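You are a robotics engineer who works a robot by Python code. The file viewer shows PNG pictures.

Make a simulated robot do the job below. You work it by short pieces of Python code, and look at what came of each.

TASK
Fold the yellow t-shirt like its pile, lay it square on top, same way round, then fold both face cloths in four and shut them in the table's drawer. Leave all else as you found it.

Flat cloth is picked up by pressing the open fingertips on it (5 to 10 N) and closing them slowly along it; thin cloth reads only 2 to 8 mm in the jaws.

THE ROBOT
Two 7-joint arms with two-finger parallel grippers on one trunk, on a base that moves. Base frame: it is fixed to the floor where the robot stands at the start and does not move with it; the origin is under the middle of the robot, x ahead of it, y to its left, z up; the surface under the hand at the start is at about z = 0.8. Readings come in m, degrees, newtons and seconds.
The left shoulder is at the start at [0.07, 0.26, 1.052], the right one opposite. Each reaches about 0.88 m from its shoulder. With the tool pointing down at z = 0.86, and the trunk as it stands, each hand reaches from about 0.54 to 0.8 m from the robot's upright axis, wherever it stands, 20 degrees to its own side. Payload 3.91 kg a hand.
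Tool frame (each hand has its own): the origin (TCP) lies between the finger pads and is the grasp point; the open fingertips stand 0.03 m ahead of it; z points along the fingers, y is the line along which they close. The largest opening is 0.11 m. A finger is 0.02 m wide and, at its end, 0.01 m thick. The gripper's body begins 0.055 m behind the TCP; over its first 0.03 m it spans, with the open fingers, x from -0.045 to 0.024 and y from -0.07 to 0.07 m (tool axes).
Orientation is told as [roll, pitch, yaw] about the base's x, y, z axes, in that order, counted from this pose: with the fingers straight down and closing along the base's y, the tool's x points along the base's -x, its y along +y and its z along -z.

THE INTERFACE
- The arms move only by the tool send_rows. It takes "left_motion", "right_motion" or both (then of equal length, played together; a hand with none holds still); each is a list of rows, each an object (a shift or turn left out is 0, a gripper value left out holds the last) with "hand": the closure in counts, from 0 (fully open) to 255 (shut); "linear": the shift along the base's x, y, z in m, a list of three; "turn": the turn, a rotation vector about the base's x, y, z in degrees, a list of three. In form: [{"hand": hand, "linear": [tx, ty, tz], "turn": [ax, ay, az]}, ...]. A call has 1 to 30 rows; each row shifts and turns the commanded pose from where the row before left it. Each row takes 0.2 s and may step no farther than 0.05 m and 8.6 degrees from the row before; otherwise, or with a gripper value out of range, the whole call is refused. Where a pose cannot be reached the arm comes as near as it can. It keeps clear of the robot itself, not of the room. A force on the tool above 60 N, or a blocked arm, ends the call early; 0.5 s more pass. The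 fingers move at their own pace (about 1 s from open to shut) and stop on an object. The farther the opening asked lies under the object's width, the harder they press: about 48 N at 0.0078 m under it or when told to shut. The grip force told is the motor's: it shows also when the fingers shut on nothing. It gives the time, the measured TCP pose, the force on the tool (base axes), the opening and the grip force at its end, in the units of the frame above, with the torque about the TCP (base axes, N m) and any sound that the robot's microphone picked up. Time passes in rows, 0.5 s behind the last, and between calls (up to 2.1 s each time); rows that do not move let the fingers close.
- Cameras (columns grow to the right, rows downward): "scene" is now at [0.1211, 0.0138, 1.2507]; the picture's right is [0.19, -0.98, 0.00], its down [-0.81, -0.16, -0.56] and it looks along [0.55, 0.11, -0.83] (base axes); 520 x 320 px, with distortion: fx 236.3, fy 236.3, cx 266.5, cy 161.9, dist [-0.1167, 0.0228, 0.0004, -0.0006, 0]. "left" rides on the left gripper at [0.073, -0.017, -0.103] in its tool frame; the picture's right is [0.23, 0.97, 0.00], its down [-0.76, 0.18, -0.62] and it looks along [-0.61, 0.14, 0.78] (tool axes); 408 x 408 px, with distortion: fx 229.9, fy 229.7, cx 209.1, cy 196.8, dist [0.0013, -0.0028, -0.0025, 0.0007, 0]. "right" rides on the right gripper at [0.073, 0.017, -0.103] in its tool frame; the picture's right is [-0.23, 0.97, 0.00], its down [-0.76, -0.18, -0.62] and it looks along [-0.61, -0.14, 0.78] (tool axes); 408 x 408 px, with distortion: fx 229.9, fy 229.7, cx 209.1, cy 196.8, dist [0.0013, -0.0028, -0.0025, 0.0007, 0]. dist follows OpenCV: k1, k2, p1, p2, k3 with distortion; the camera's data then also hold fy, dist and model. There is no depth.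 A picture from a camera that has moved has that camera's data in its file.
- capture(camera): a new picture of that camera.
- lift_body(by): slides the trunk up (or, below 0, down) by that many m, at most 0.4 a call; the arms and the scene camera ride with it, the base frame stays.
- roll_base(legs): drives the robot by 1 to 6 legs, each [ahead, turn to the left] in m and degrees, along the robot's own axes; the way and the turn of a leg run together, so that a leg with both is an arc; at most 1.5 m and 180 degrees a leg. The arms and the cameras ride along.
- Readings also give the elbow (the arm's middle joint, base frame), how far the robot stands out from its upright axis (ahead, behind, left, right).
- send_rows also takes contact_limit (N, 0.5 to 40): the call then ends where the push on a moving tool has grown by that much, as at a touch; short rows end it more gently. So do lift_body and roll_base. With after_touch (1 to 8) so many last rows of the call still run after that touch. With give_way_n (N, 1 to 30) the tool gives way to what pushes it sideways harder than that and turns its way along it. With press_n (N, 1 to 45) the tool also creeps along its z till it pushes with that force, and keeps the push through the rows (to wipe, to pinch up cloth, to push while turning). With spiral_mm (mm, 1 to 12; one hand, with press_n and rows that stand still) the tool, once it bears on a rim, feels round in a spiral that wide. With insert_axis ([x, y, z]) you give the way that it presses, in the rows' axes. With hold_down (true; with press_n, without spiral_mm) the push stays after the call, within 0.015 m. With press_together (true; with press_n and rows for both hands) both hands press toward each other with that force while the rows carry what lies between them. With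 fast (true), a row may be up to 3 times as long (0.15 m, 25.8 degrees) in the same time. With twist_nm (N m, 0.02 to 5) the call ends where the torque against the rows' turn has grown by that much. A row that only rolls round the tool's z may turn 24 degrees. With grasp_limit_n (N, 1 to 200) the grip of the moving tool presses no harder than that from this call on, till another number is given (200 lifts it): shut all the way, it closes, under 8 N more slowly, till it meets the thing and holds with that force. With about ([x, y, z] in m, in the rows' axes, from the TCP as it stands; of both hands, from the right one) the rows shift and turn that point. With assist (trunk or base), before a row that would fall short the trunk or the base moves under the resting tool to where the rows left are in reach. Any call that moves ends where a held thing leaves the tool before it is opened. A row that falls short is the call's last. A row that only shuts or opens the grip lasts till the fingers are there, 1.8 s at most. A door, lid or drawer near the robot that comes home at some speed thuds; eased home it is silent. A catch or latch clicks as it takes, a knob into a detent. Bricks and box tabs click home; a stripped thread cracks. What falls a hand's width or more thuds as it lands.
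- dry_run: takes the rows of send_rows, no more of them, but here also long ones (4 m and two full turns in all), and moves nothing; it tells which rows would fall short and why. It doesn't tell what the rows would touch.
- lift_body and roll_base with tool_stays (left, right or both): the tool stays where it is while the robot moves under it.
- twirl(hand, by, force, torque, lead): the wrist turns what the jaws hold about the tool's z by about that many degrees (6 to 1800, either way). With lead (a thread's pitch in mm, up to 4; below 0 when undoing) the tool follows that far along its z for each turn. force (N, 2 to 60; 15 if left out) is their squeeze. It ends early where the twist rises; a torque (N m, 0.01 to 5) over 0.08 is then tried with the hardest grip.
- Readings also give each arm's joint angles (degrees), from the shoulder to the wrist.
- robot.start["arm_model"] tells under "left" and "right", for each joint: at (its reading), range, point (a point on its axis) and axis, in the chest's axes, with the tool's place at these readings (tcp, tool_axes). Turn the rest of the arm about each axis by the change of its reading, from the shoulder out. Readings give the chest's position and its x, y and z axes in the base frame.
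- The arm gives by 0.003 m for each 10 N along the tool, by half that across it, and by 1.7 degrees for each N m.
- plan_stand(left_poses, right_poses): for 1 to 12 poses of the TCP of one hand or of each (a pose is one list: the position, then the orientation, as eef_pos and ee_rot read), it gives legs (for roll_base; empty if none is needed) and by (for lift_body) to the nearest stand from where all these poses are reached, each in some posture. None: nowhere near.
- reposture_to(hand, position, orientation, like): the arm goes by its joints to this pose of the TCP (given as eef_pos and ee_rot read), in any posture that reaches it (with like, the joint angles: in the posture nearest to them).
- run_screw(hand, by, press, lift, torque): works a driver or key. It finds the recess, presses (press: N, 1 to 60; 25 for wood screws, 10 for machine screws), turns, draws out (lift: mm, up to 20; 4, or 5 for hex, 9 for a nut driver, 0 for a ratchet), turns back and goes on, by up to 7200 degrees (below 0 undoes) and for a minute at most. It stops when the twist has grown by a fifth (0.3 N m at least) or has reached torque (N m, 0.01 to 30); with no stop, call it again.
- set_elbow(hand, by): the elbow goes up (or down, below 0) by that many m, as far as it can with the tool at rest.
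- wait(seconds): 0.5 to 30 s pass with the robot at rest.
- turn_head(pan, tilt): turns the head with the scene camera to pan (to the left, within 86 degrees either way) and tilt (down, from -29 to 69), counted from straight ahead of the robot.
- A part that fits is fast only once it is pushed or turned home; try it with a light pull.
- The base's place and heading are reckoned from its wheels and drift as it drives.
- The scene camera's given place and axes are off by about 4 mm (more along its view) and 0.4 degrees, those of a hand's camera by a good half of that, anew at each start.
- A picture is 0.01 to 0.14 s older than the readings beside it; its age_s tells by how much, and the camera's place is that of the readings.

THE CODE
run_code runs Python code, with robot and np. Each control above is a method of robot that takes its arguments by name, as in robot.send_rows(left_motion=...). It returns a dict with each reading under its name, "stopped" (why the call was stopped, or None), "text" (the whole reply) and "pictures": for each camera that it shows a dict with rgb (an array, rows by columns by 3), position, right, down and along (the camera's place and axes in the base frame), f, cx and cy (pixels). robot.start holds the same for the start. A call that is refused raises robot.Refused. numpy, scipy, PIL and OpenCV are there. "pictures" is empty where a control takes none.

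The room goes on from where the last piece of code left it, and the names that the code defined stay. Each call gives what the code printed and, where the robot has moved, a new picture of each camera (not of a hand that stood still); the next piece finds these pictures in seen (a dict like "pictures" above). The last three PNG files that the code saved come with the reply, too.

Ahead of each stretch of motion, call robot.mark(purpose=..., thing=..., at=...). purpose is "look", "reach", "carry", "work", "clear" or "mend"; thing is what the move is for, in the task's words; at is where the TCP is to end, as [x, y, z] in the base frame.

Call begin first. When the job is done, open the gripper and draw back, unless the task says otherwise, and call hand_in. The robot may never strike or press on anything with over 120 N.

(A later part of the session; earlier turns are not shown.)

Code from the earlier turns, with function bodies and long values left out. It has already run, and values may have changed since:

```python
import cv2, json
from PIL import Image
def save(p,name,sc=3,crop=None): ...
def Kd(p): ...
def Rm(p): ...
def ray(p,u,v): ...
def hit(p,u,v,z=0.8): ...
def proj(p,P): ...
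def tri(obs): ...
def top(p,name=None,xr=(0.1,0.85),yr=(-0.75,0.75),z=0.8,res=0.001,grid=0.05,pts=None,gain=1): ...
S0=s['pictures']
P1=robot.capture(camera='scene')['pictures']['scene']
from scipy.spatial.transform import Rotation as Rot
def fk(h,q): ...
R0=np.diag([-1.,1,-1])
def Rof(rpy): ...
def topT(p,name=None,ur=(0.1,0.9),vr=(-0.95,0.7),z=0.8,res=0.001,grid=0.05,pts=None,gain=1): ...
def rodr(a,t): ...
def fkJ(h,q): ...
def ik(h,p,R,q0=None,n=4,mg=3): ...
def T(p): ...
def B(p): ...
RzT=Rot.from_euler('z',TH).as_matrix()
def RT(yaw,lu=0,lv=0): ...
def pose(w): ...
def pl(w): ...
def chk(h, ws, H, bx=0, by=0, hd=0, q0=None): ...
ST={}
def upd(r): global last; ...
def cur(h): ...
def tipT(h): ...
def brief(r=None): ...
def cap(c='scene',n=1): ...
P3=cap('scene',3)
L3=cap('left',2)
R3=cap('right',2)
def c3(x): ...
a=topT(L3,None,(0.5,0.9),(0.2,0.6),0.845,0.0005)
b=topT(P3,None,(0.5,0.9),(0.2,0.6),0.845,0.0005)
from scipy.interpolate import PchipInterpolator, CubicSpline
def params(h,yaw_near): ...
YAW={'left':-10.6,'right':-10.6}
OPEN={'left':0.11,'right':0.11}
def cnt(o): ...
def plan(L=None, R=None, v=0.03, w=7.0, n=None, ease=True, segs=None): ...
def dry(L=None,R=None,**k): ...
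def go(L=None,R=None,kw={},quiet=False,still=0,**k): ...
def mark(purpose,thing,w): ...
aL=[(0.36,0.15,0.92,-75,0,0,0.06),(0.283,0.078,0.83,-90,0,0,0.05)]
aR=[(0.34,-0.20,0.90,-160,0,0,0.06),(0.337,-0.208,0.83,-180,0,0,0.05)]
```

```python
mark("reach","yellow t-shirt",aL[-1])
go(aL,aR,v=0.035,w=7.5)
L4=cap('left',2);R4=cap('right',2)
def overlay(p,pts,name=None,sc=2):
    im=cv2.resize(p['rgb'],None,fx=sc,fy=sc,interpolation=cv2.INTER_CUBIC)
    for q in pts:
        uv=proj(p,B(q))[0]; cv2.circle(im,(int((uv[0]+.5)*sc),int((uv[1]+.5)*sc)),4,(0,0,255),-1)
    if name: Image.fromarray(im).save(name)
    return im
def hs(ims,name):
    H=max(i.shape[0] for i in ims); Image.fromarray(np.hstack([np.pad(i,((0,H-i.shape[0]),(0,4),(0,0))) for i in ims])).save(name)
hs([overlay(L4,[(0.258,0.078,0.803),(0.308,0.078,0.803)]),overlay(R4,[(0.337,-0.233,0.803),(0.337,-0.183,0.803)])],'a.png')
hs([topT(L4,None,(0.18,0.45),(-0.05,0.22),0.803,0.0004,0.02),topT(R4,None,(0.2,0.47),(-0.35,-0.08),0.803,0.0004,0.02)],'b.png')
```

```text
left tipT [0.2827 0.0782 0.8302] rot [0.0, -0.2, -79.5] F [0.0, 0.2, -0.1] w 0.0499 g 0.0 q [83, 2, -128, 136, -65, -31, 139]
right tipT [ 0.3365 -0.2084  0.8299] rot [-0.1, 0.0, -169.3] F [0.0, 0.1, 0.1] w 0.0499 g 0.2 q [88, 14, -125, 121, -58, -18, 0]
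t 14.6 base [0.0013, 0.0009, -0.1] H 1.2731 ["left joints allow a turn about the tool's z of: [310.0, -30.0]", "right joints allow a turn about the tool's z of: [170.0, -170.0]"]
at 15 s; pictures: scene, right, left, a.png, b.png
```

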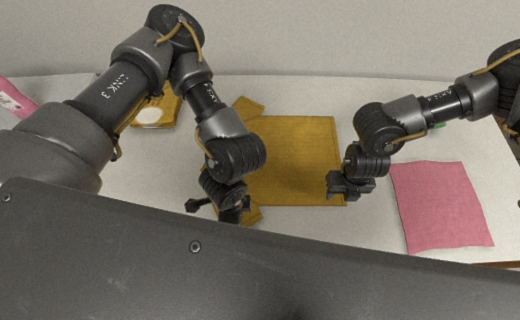

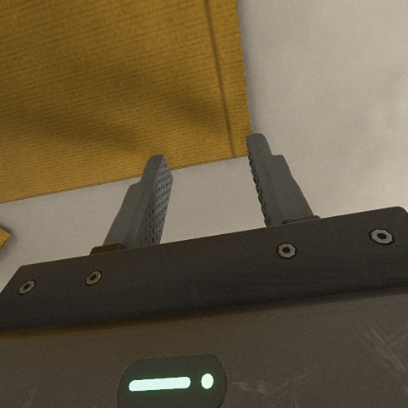

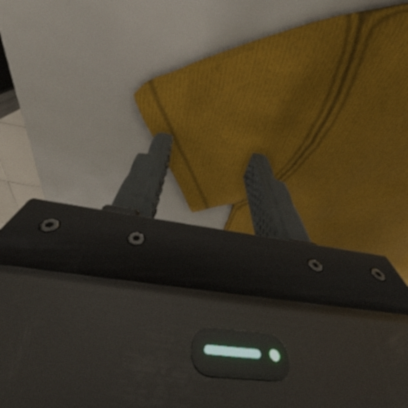

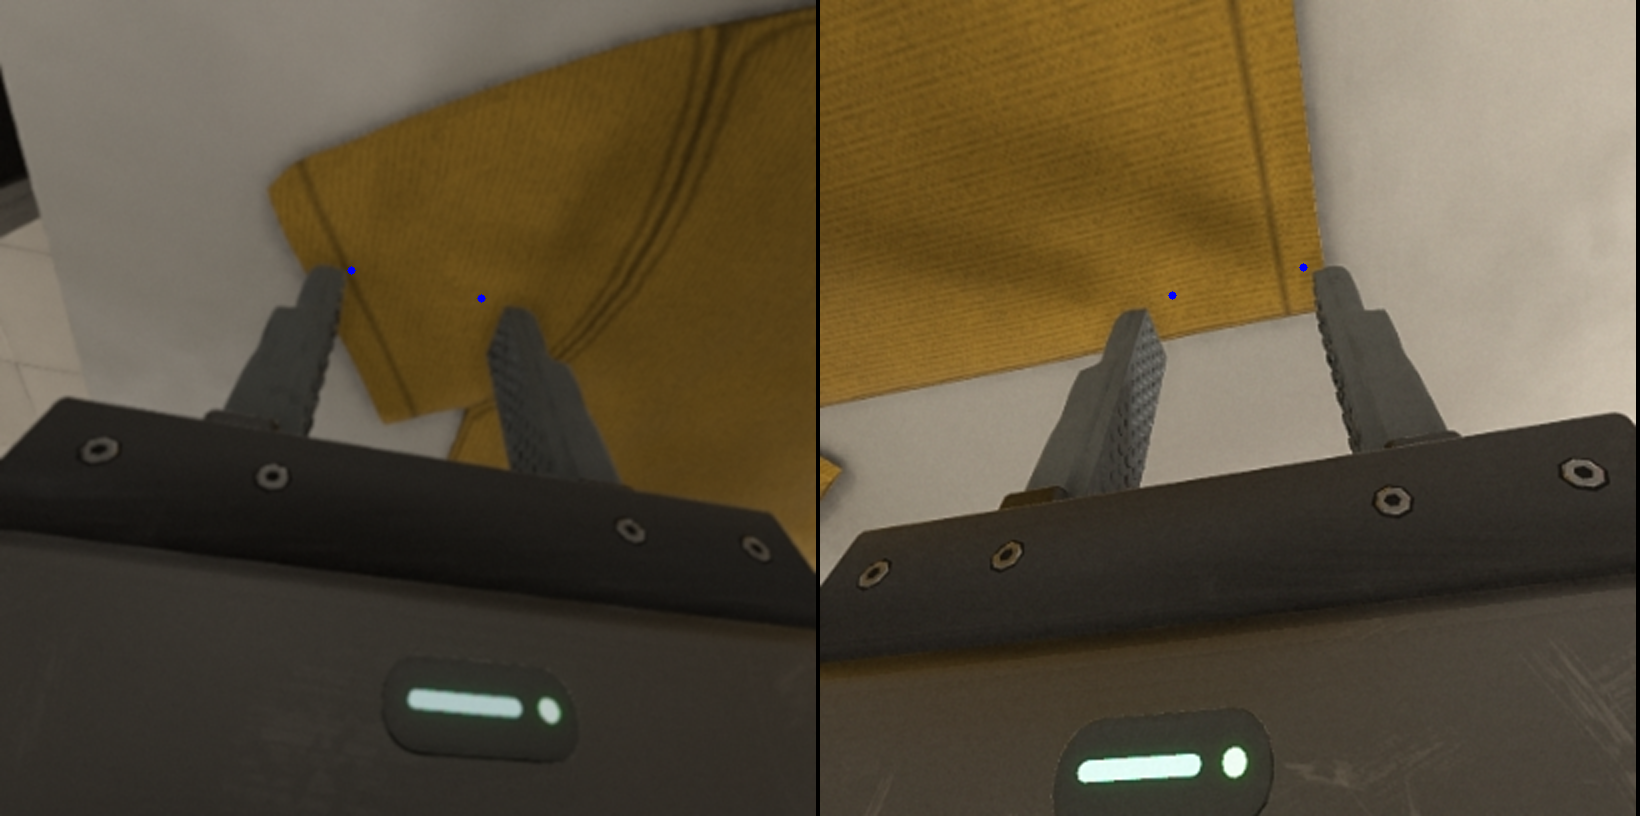

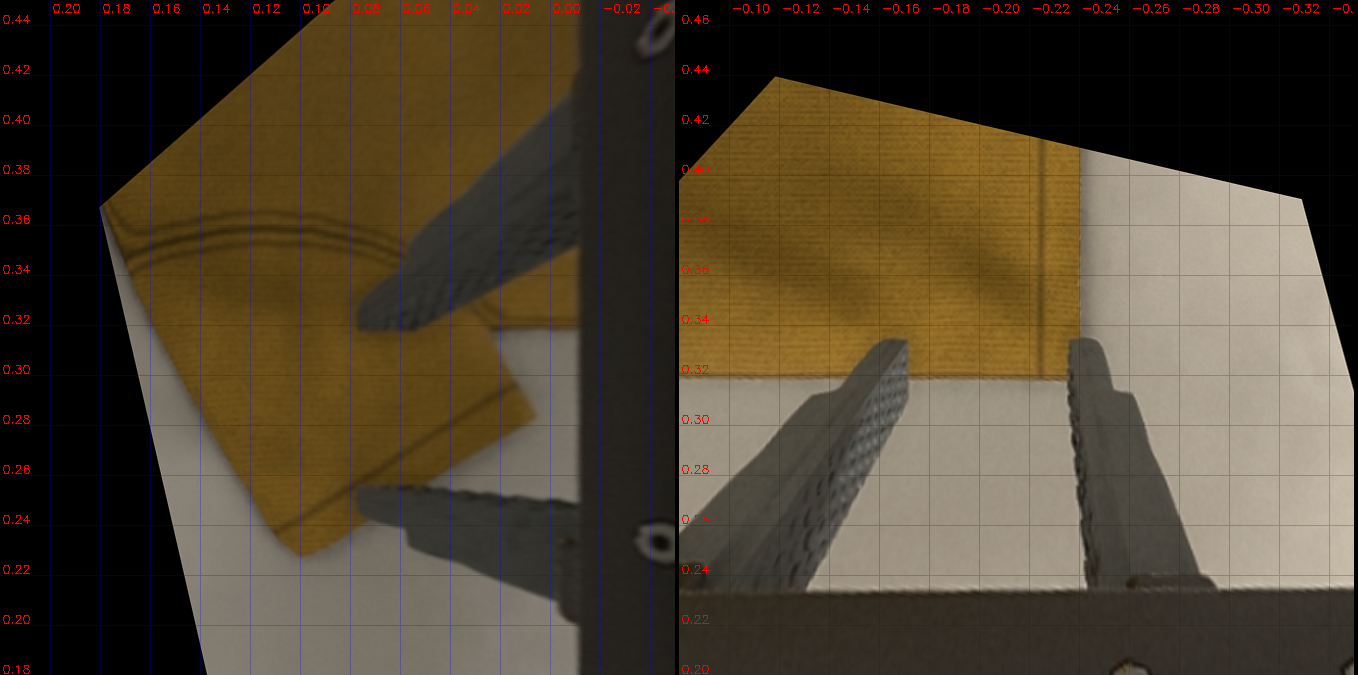

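```python
mark("reach","yellow t-shirt",(0.279,0.082,0.8,-90))
go([(0.279,0.082,0.812)],[(0.333,-0.203,0.812)],n=3,quiet=True)
r=upd(robot.send_rows(left_motion=[{}]*6,right_motion=[{}]*6,press_n=6)); brief()
```

```text
left tipT [0.279  0.0818 0.8028] rot [0.0, -0.3, -79.5] F [0.5, -0.2, 1.9] w 0.0499 g 0.0 q [80, 3, -130, 132, -63, -34, 135]
right tipT [ 0.3331 -0.2029  0.8027] rot [-0.1, 0.1, -169.3] F [0.0, 0.0, 3.9] w 0.0499 g 0.6 q [85, 13, -126, 117, -57, -21, 0]
t 17.3 base [0.0013, 0.0009, -0.1] H 1.2723 ["left joints allow a turn about the tool's z of: [300.0, -30.0]", "right joints allow a turn about the tool's z of: [170.0, -170.0]"]
at 17 s; pictures: scene, right, left
```

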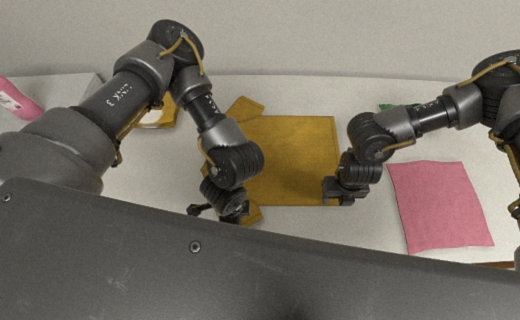

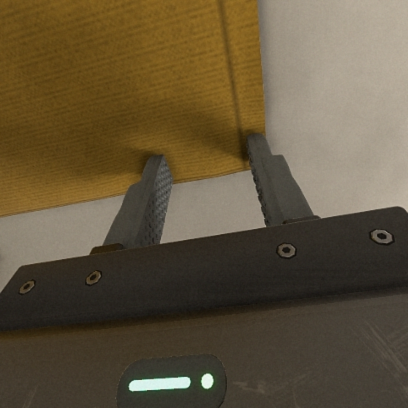

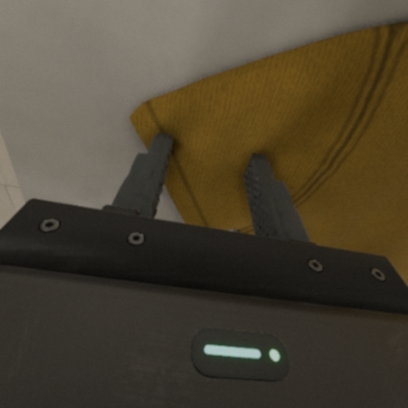

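```python
def pinch(shifts,n=10,F=7,pre=3,post=3,kw={}):
    # shifts: hand -> total (du,dv) of the TCP while closing
    out={}
    for h,d in shifts.items():
        o0=OPEN[h]; dl=B([d[0],d[1],0])/n
        out[h+'_motion']=[{} for i in range(pre)]+[{'hand':cnt(o0*(1-(i+1)/n)),'linear':[float(a) for a in dl]} for i in range(n)]+[{'hand':255} for i in range(post)]
        OPEN[h]=0.0
    r=upd(robot.send_rows(**out,press_n=F,**kw)); brief(); return r
mark("work","yellow t-shirt",(0.301,0.082,0.8,-90))
pinch({'left':(0.022,0),'right':(0,0.022)})
def both(name='a.png',sc=2):
    global LL,RR
    LL=cap('left',2);RR=cap('right',2)
    def g(p):
        im=p['rgb'].astype(float); im=np.clip(im*min(1.8,130/im[:200].mean()),0,255).astype(np.uint8); return cv2.resize(im[:300],None,fx=sc,fy=sc,interpolation=cv2.INTER_CUBIC)
    hs([g(LL),g(RR)],name)
both()
```

```text
left tipT [0.3002 0.0814 0.8025] rot [-0.3, -0.2, -79.4] F [-1.7, 0.3, 7.0] w 0.0037 g 8.8 q [81, 7, -129, 130, -62, -31, 128]
right tipT [ 0.333  -0.1809  0.8025] rot [-0.1, 0.3, -169.6] F [0.3, -1.2, 5.3] w 0.0046 g 4.8 q [84, 10, -125, 116, -58, -20, 2]
t 20.8 base [0.0013, 0.0009, -0.1] H 1.2721 ["left joints allow a turn about the tool's z of: [300.0, -40.0]", "right joints allow a turn about the tool's z of: [170.0, -180.0]"]
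at 21 s; pictures: scene, right, left, a.png
```

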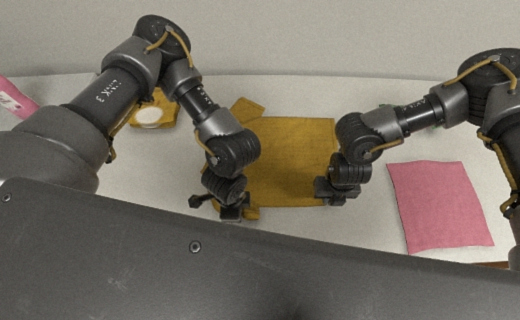

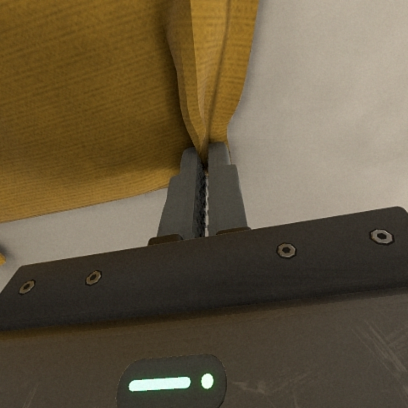

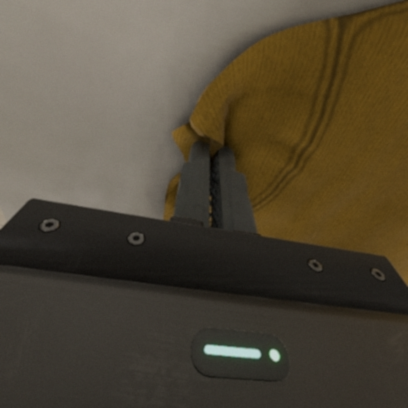

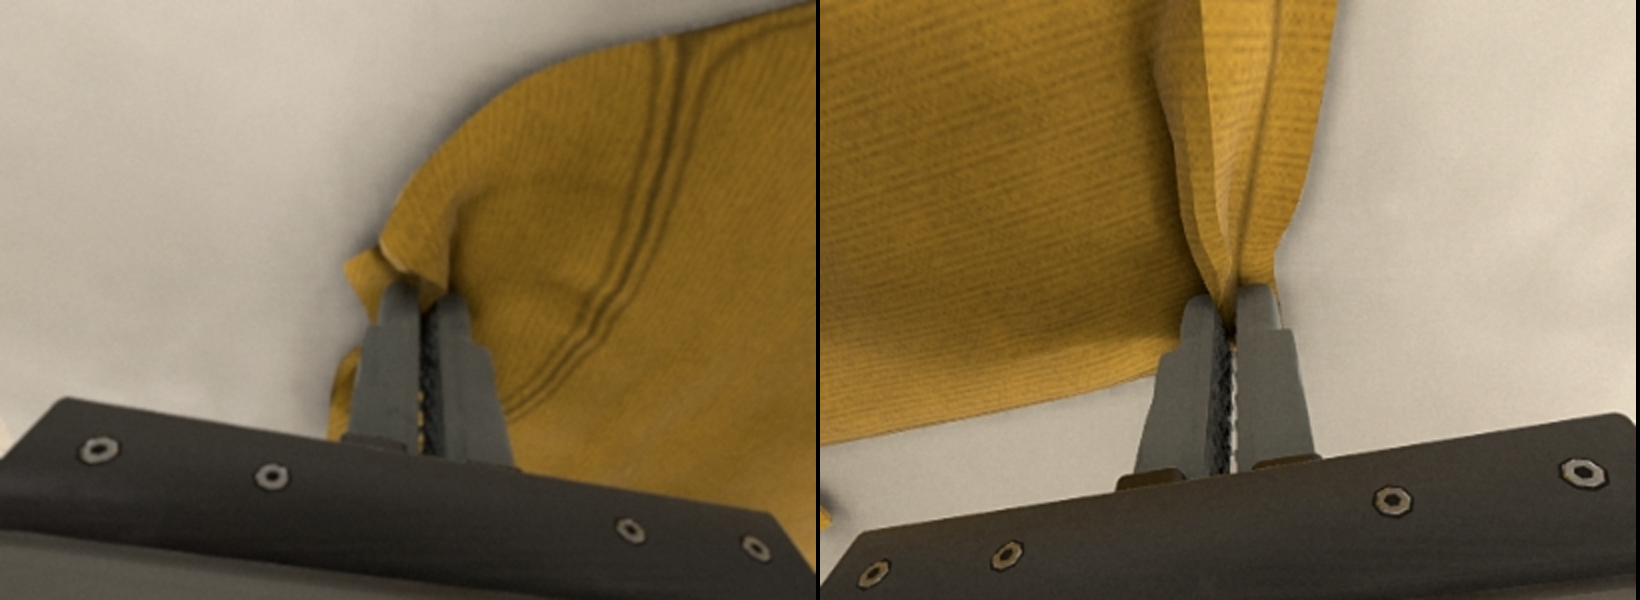

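```python
fL=[(0.325,0.082,0.845,-90,0,0),(0.40,0.082,0.89,-90,8,0)]
fR=[(0.348,-0.181,0.835,-180,3,0),(0.40,-0.181,0.862,-180,12,0)]
mark("work","yellow t-shirt",fL[-1])
go(fL,fR,v=0.018)
both()
save(cap('scene',3),'b.png',5,(150,70,400,260))
```

```text
left tipT [0.4015 0.0825 0.8877] rot [-7.5, 0.4, -79.5] F [-0.3, 0.2, 0.0] w 0.0037 g 8.7 q [93, 21, -116, 121, -64, -2, 107]
right tipT [ 0.3998 -0.1806  0.8601] rot [-0.1, -12.1, -169.2] F [-0.2, 0.0, -0.1] w 0.0046 g 4.7 q [91, 9, -120, 99, -62, 8, -11]
t 23.3 base [0.0013, 0.0009, -0.1] H 1.2727 ["left joints allow a turn about the tool's z of: [280.0, -60.0]", "right joints allow a turn about the tool's z of: [190.0, -170.0]"]
at 24 s; pictures: scene, right, left, a.png, b.png
```

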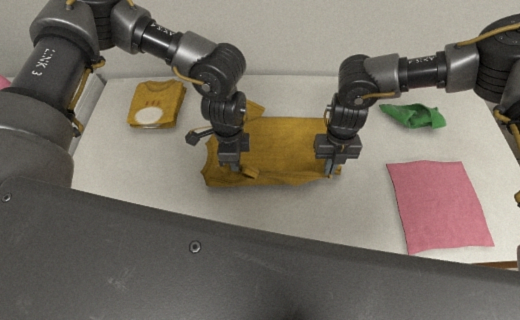

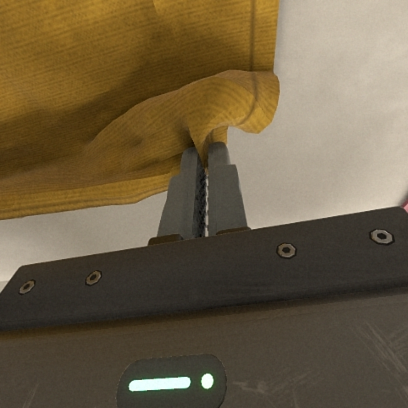

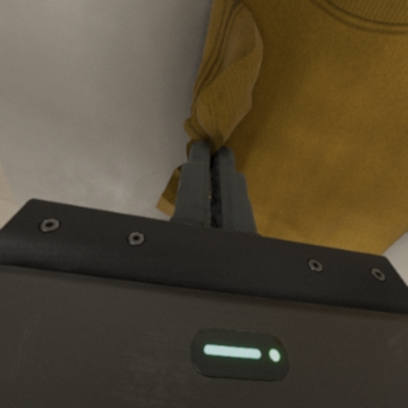

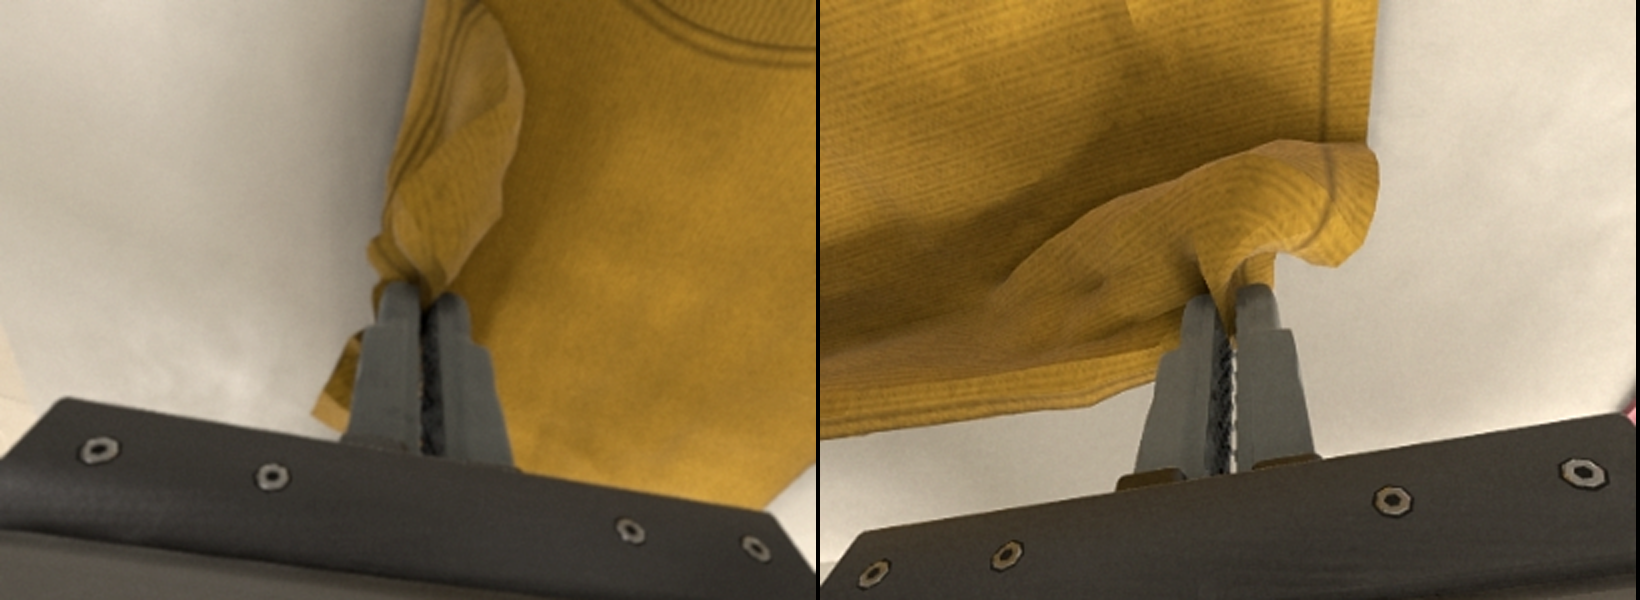

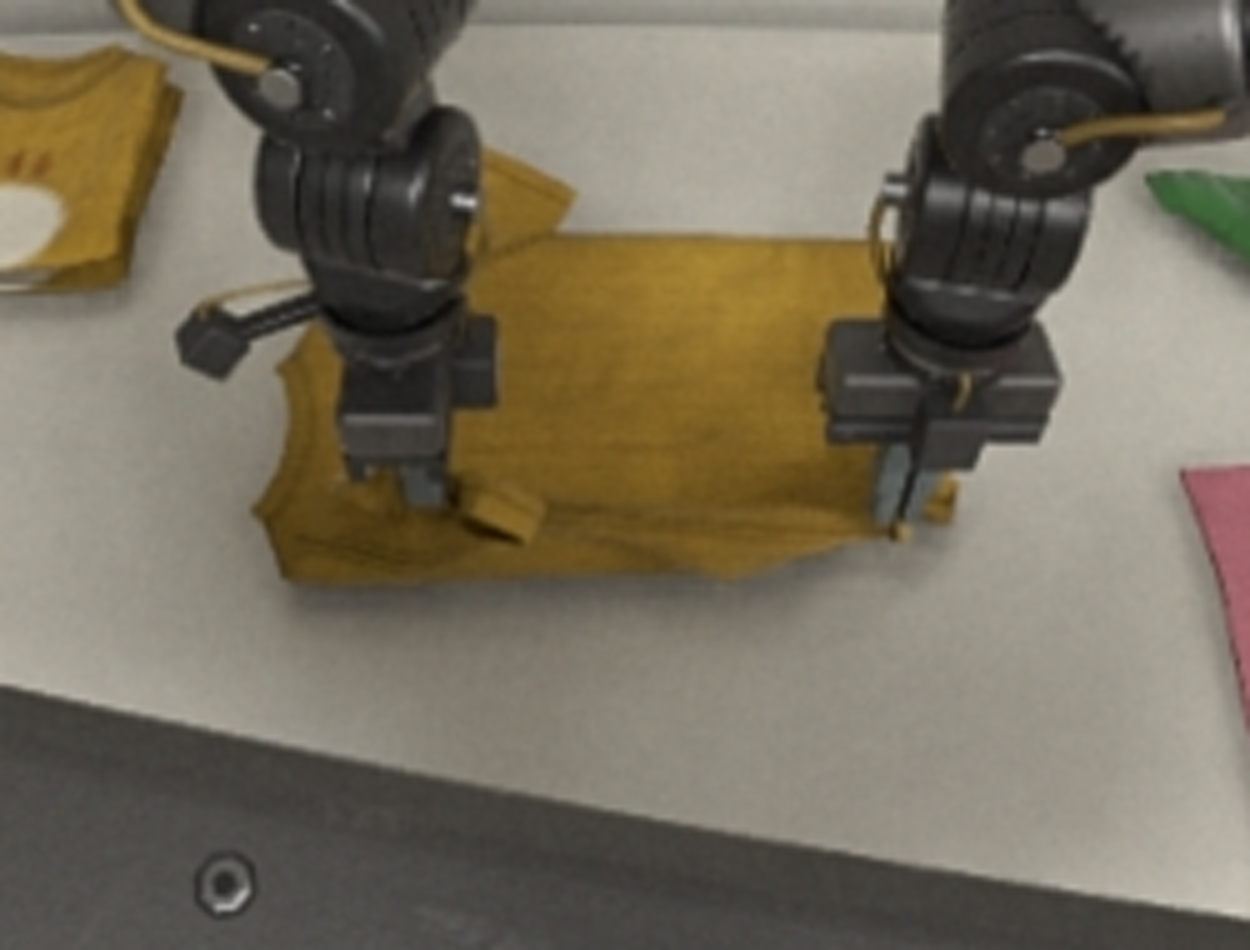

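```python
def sc_top(name='a.png',ur=(0.25,0.8),vr=(-0.35,0.3),z=0.805,res=0.0006,n=4,grid=0.05,p=None):
    global PS
    PS=p or cap('scene',n); q=dict(PS); q['position']=np.array(PS['position'])+B([-0.004,0.005,0])
    return topT(q,name,ur,vr,z,res,grid,gain=1.25)
sc_top()
hs([topT(LL,None,(0.25,0.6),(-0.1,0.25),0.803,0.0005,0.02,gain=1.6),topT(RR,None,(0.25,0.6),(-0.35,0.0),0.803,0.0005,0.02)],'b.png')
```

```text
at 24 s; pictures: a.png, b.png
```

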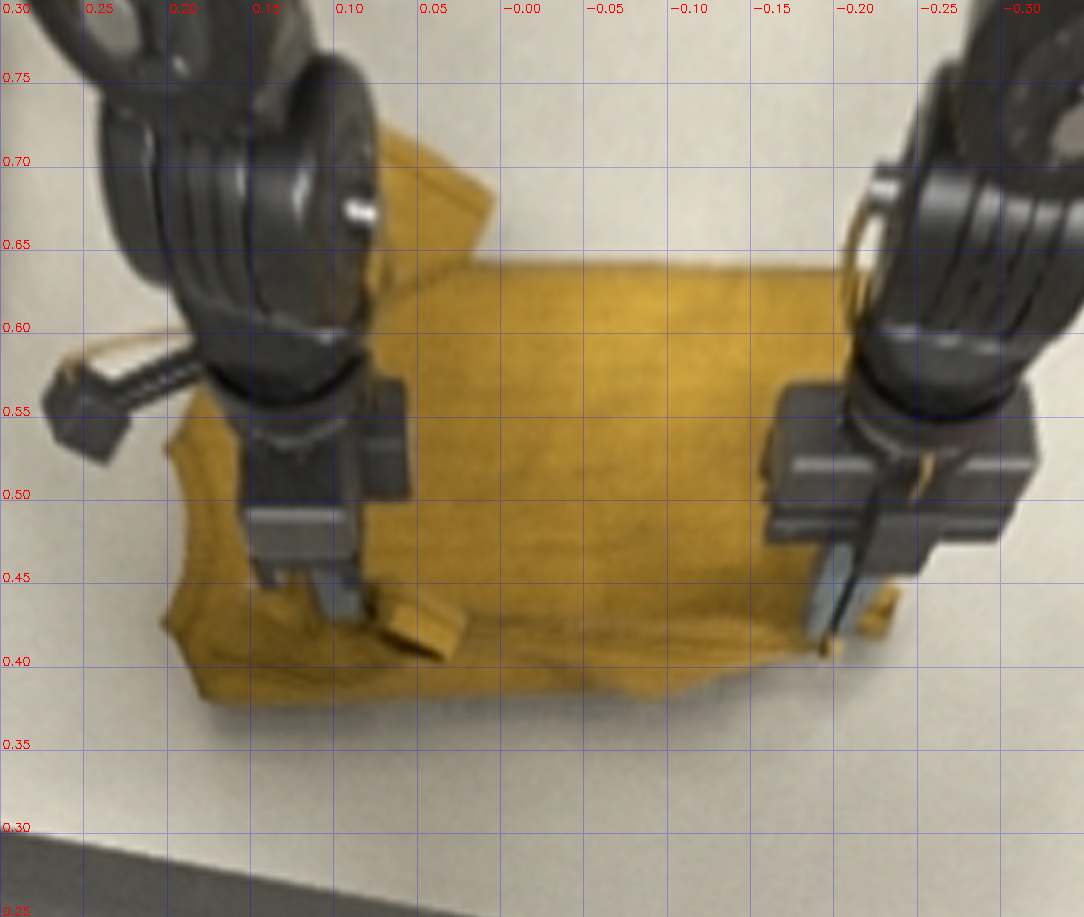

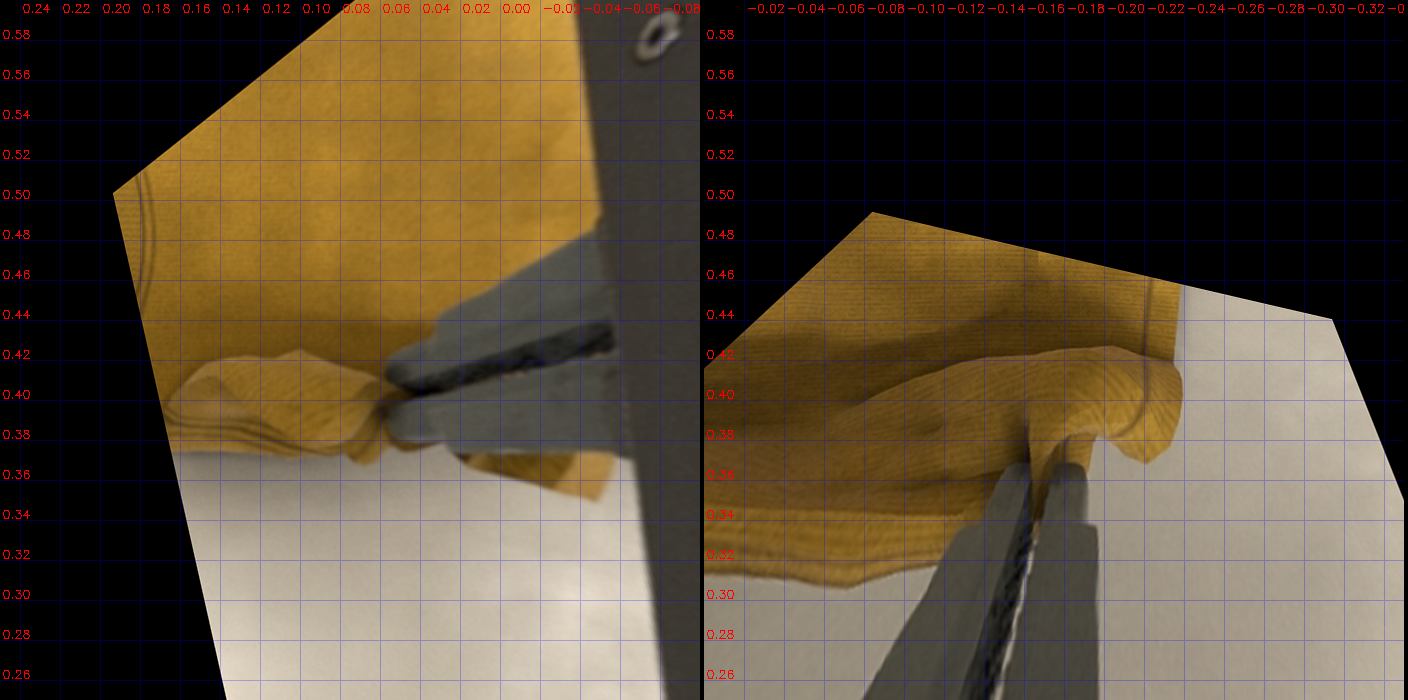

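```python
fL=[(0.455,0.082,0.865,-90,20,0),(0.495,0.082,0.818,-90,32,0)]
fR=[(0.44,-0.186,0.848,-180,20,0),(0.465,-0.19,0.818,-180,26,0)]
dry(fL,fR,v=0.018)
mark("work","yellow t-shirt",fL[-1])
go(fL,fR,v=0.018)
both('b.png'); sc_top()
```

```text
10 rows: every row is in reach
left tipT [0.4948 0.0819 0.8181] rot [-32.2, -0.3, -79.3] F [-0.1, -0.1, 0.1] w 0.0037 g 8.1 q [84, 9, -128, 64, -64, 40, 65]
right tipT [ 0.4653 -0.1895  0.8179] rot [0.1, -26.1, -169.3] F [-0.2, 0.5, 0.3] w 0.0046 g 4.7 q [85, -6, -134, 55, -66, 40, -38]
t 26.1 base [0.0013, 0.0009, -0.1] H 1.2724 ["left joints allow a turn about the tool's z of: [250.0, -120.0]", "right joints allow a turn about the tool's z of: [220.0, -140.0]"]
at 28 s; pictures: scene, right, left, b.png, a.png
```

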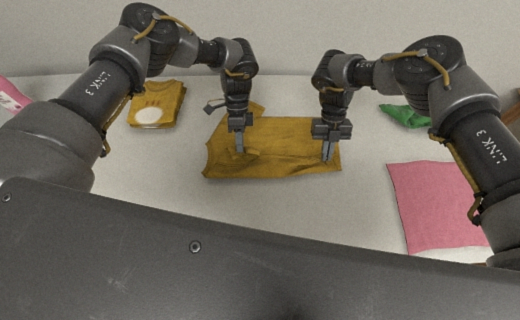

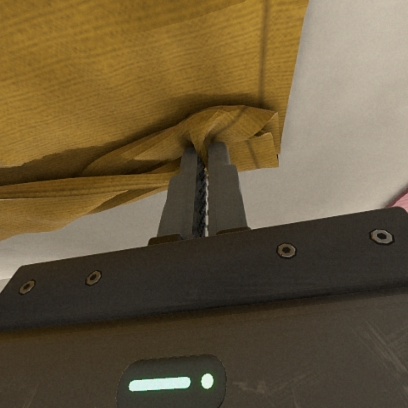

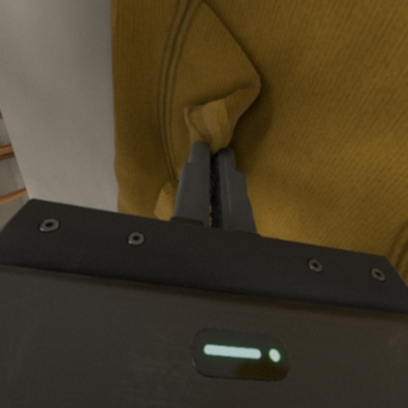

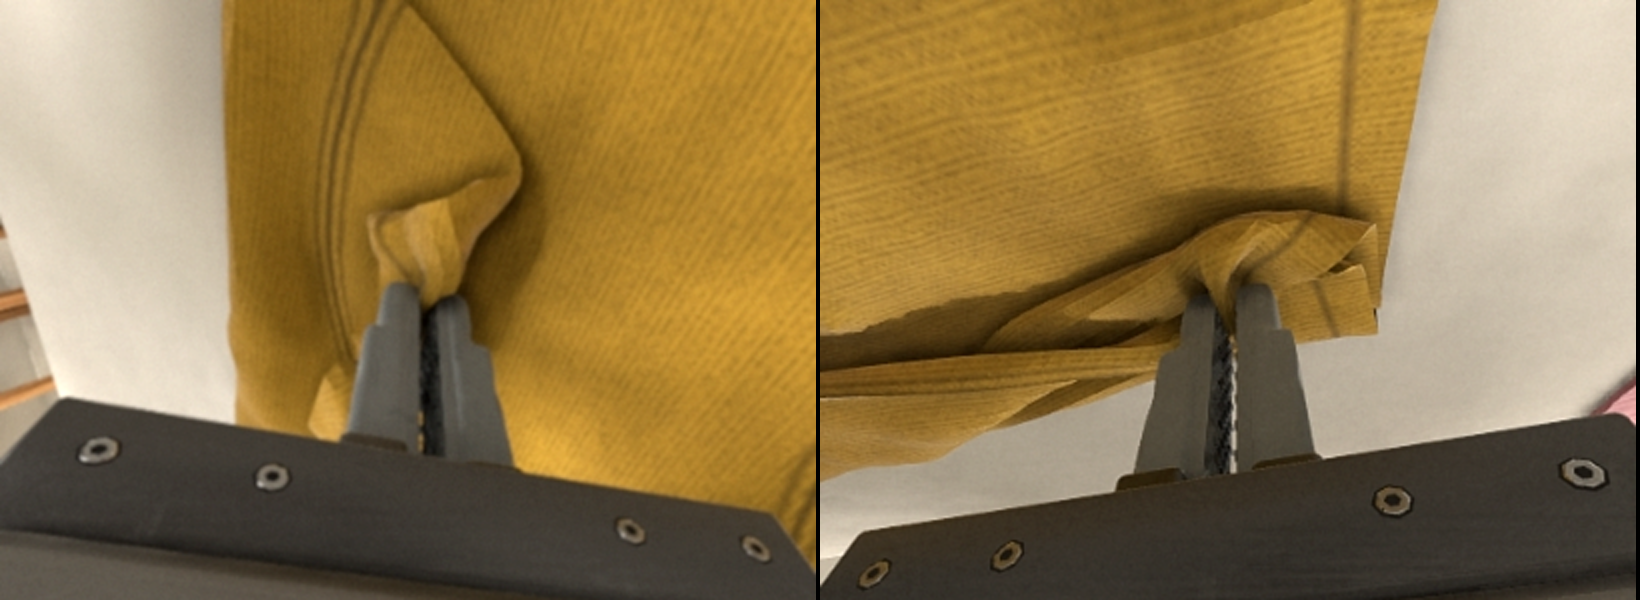

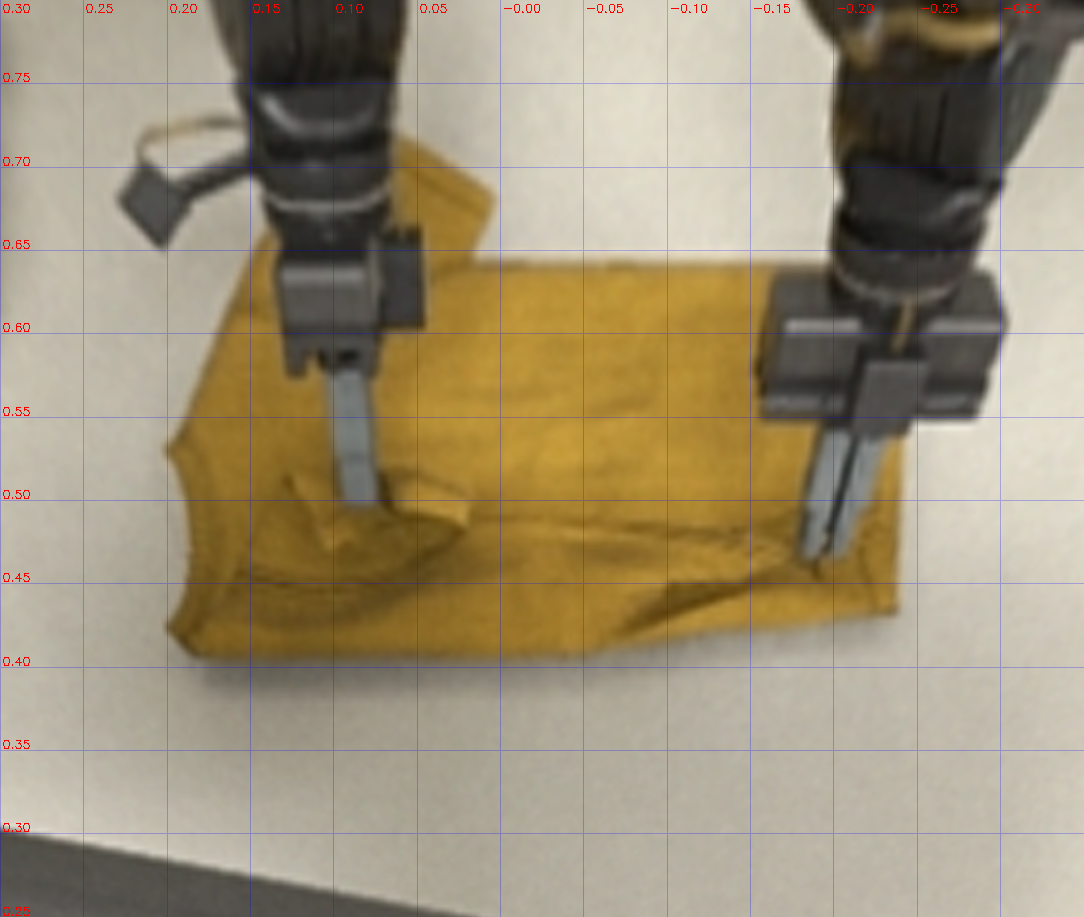

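```python
bL=[(0.42,0.082,0.862,-90,15,0),(0.322,0.082,0.838,-90,0,0)]
bR=[(0.405,-0.186,0.842,-180,12,0),(0.333,-0.186,0.816,-180,0,0)]
mark("mend","yellow t-shirt",bL[-1])
go(bL,bR,v=0.02)
both('b.png'); sc_top(ur=(0.2,0.75))
```

```text
left tipT [0.3222 0.0818 0.8378] rot [0.0, 0.0, -79.1] F [0.0, 0.1, 0.1] w 0.0035 g 7.7 q [84, 11, -122, 133, -68, -26, 129]
right tipT [ 0.3332 -0.1865  0.8163] rot [-0.1, 0.0, -169.6] F [0.0, 0.0, 0.0] w 0.0046 g 4.8 q [85, 12, -122, 119, -61, -20, 2]
t 30.7 base [0.0013, 0.0009, -0.1] H 1.2715 ["left joints allow a turn about the tool's z of: [300.0, -40.0]", "right joints allow a turn about the tool's z of: [170.0, -180.0]"]
at 31 s; pictures: scene, right, left, b.png, a.png
```

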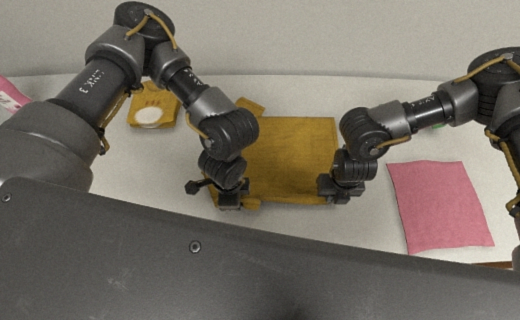

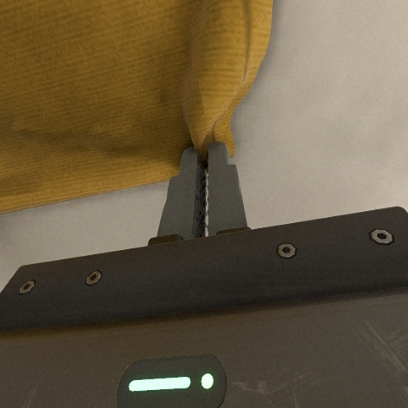

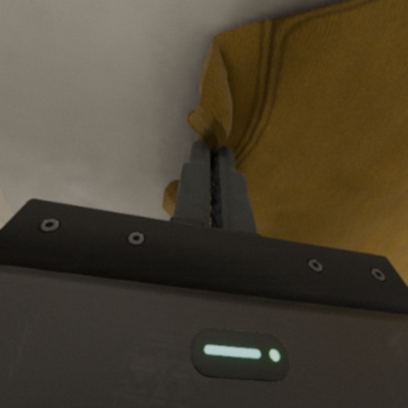

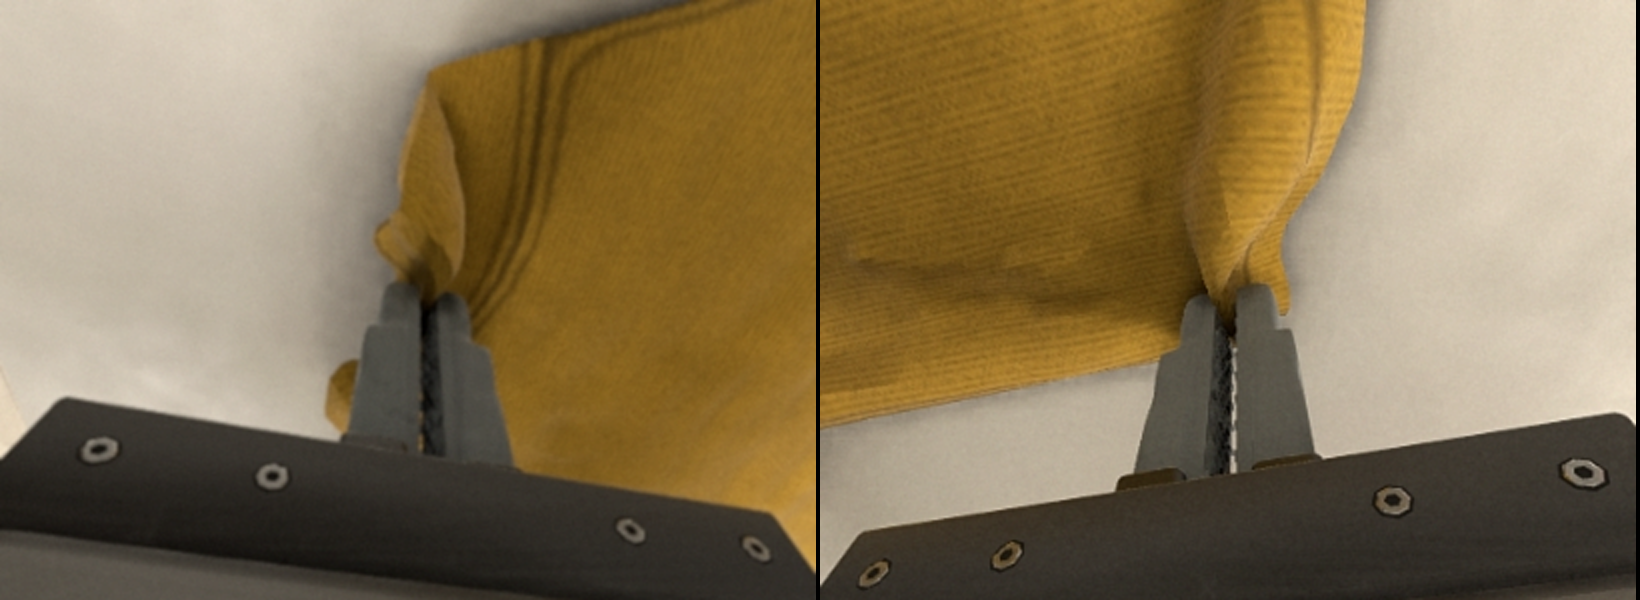

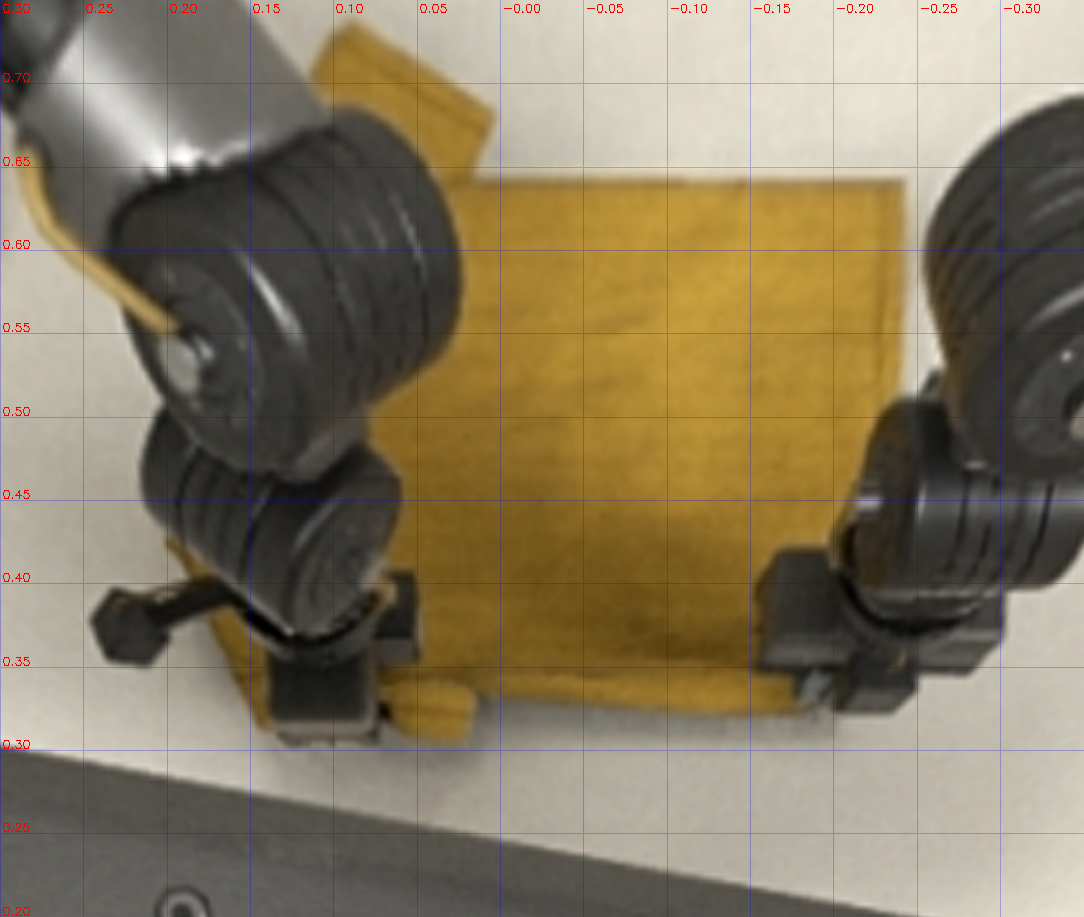

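```python
mark("mend","yellow t-shirt",(0.34,-0.222,0.825,-90))
go(None,[(0.329,-0.186,0.8045)],n=3,quiet=True)
dl=B([0,-0.019,0])/7
r=upd(robot.send_rows(right_motion=[{},{}]+[{'hand':cnt(0.005+0.044*(i+1)/7),'linear':[float(a) for a in dl]} for i in range(7)],press_n=4)); OPEN['right']=0.049
brief()
go(None,[(0.33,-0.205,0.828,-178,0,0,0.049),(0.34,-0.222,0.83,-90,0,0,0.028)],w=8)
both('b.png'); topT(RR,'a.png',(0.25,0.45),(-0.3,-0.05),0.803,0.0003,0.01)
```

```text
left tipT [0.3222 0.0818 0.8379] rot [0.0, 0.0, -79.1] F [0.0, 0.1, 0.0] w 0.0035 g 8.8 q [84, 11, -122, 133, -68, -26, 129]
right tipT [ 0.3287 -0.2043  0.8026] rot [-0.2, 0.2, -169.5] F [0.1, 1.3, 5.3] w 0.0491 g 0.0 q [83, 15, -124, 118, -60, -22, 0]
t 34.0 base [0.0013, 0.0009, -0.1] H 1.2715 ["right joints allow a turn about the tool's z of: [170.0, -170.0]"]
left tipT [0.3224 0.0818 0.8379] rot [0.0, 0.0, -79.1] F [-0.1, 0.0, 0.1] w 0.0035 g 7.9 q [84, 11, -122, 133, -68, -26, 129]
right tipT [ 0.3404 -0.2226  0.8292] rot [0.3, -0.3, -79.4] F [0.0, -0.1, 0.0] w 0.0273 g 0.1 q [89, 16, -126, 121, -58, -18, -91]
t 38.3 base [0.0013, 0.0009, -0.1] H 1.2715 ["right joints allow a turn about the tool's z of: [260.0, -80.0]"]
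at 38 s; pictures: scene, right, b.png, a.png
```

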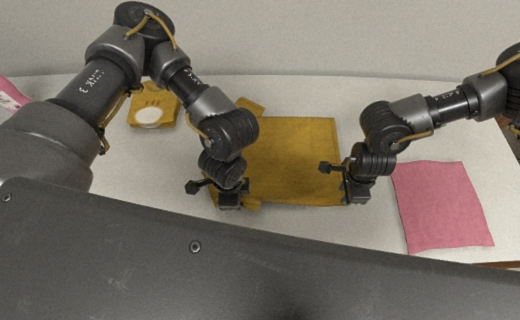

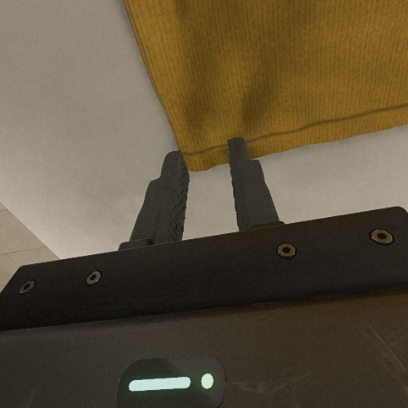

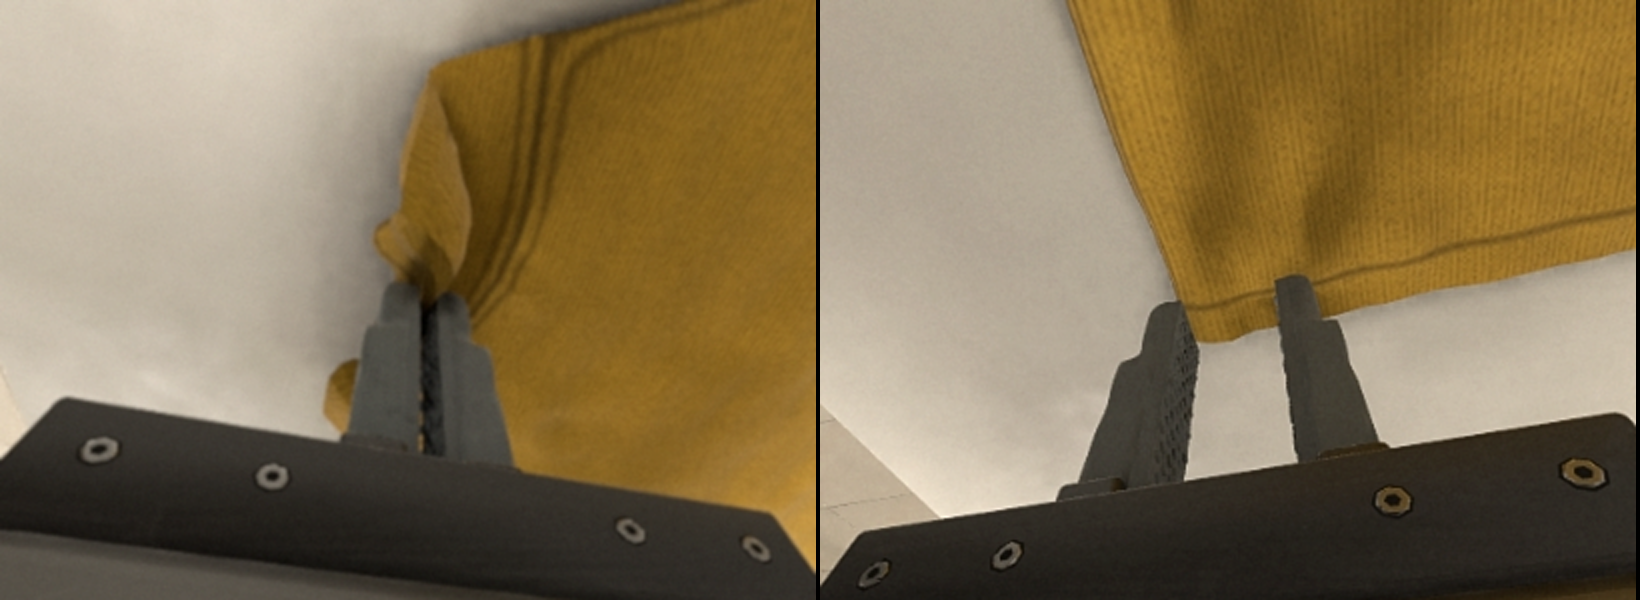

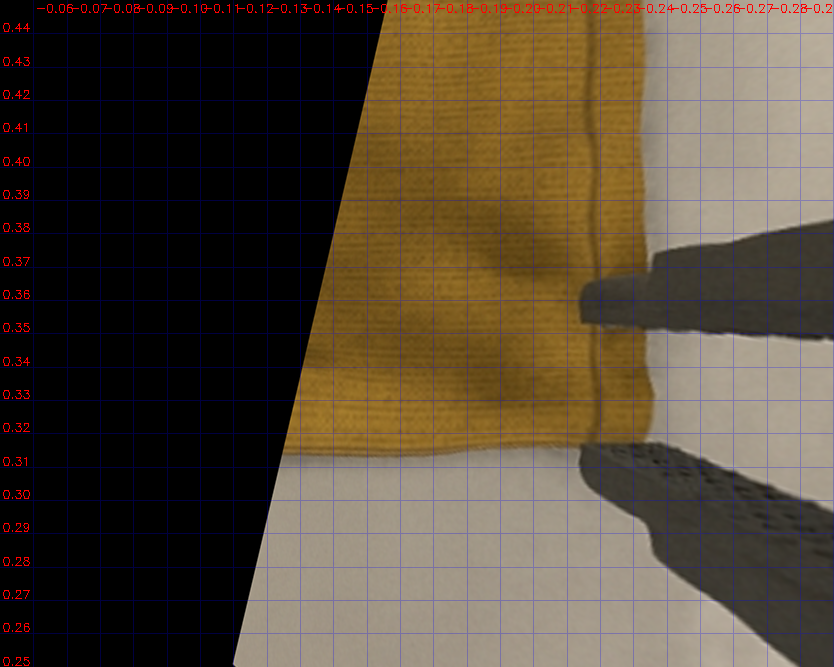

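```python
mark("mend","yellow t-shirt",(0.351,-0.222,0.803,-90))
go(None,[(0.340,-0.222,0.805,-90,0,0)],n=4,quiet=True)
pinch({'right':(0.011,0)},n=7,pre=4)
both('b.png')
```

```text
left tipT [0.3218 0.082  0.8379] rot [0.0, 0.0, -79.1] F [0.0, 0.2, -0.1] w 0.0035 g 8.2 q [84, 11, -122, 133, -68, -26, 129]
right tipT [ 0.3497 -0.2221  0.8025] rot [-0.1, -0.1, -79.5] F [-0.9, -0.9, 6.1] w 0.0029 g 48.0 q [86, 16, -126, 115, -56, -18, -95]
t 42.4 base [0.0013, 0.0009, -0.1] H 1.2714 ["right joints allow a turn about the tool's z of: [270.0, -80.0]"]
at 42 s; pictures: scene, right, b.png
```

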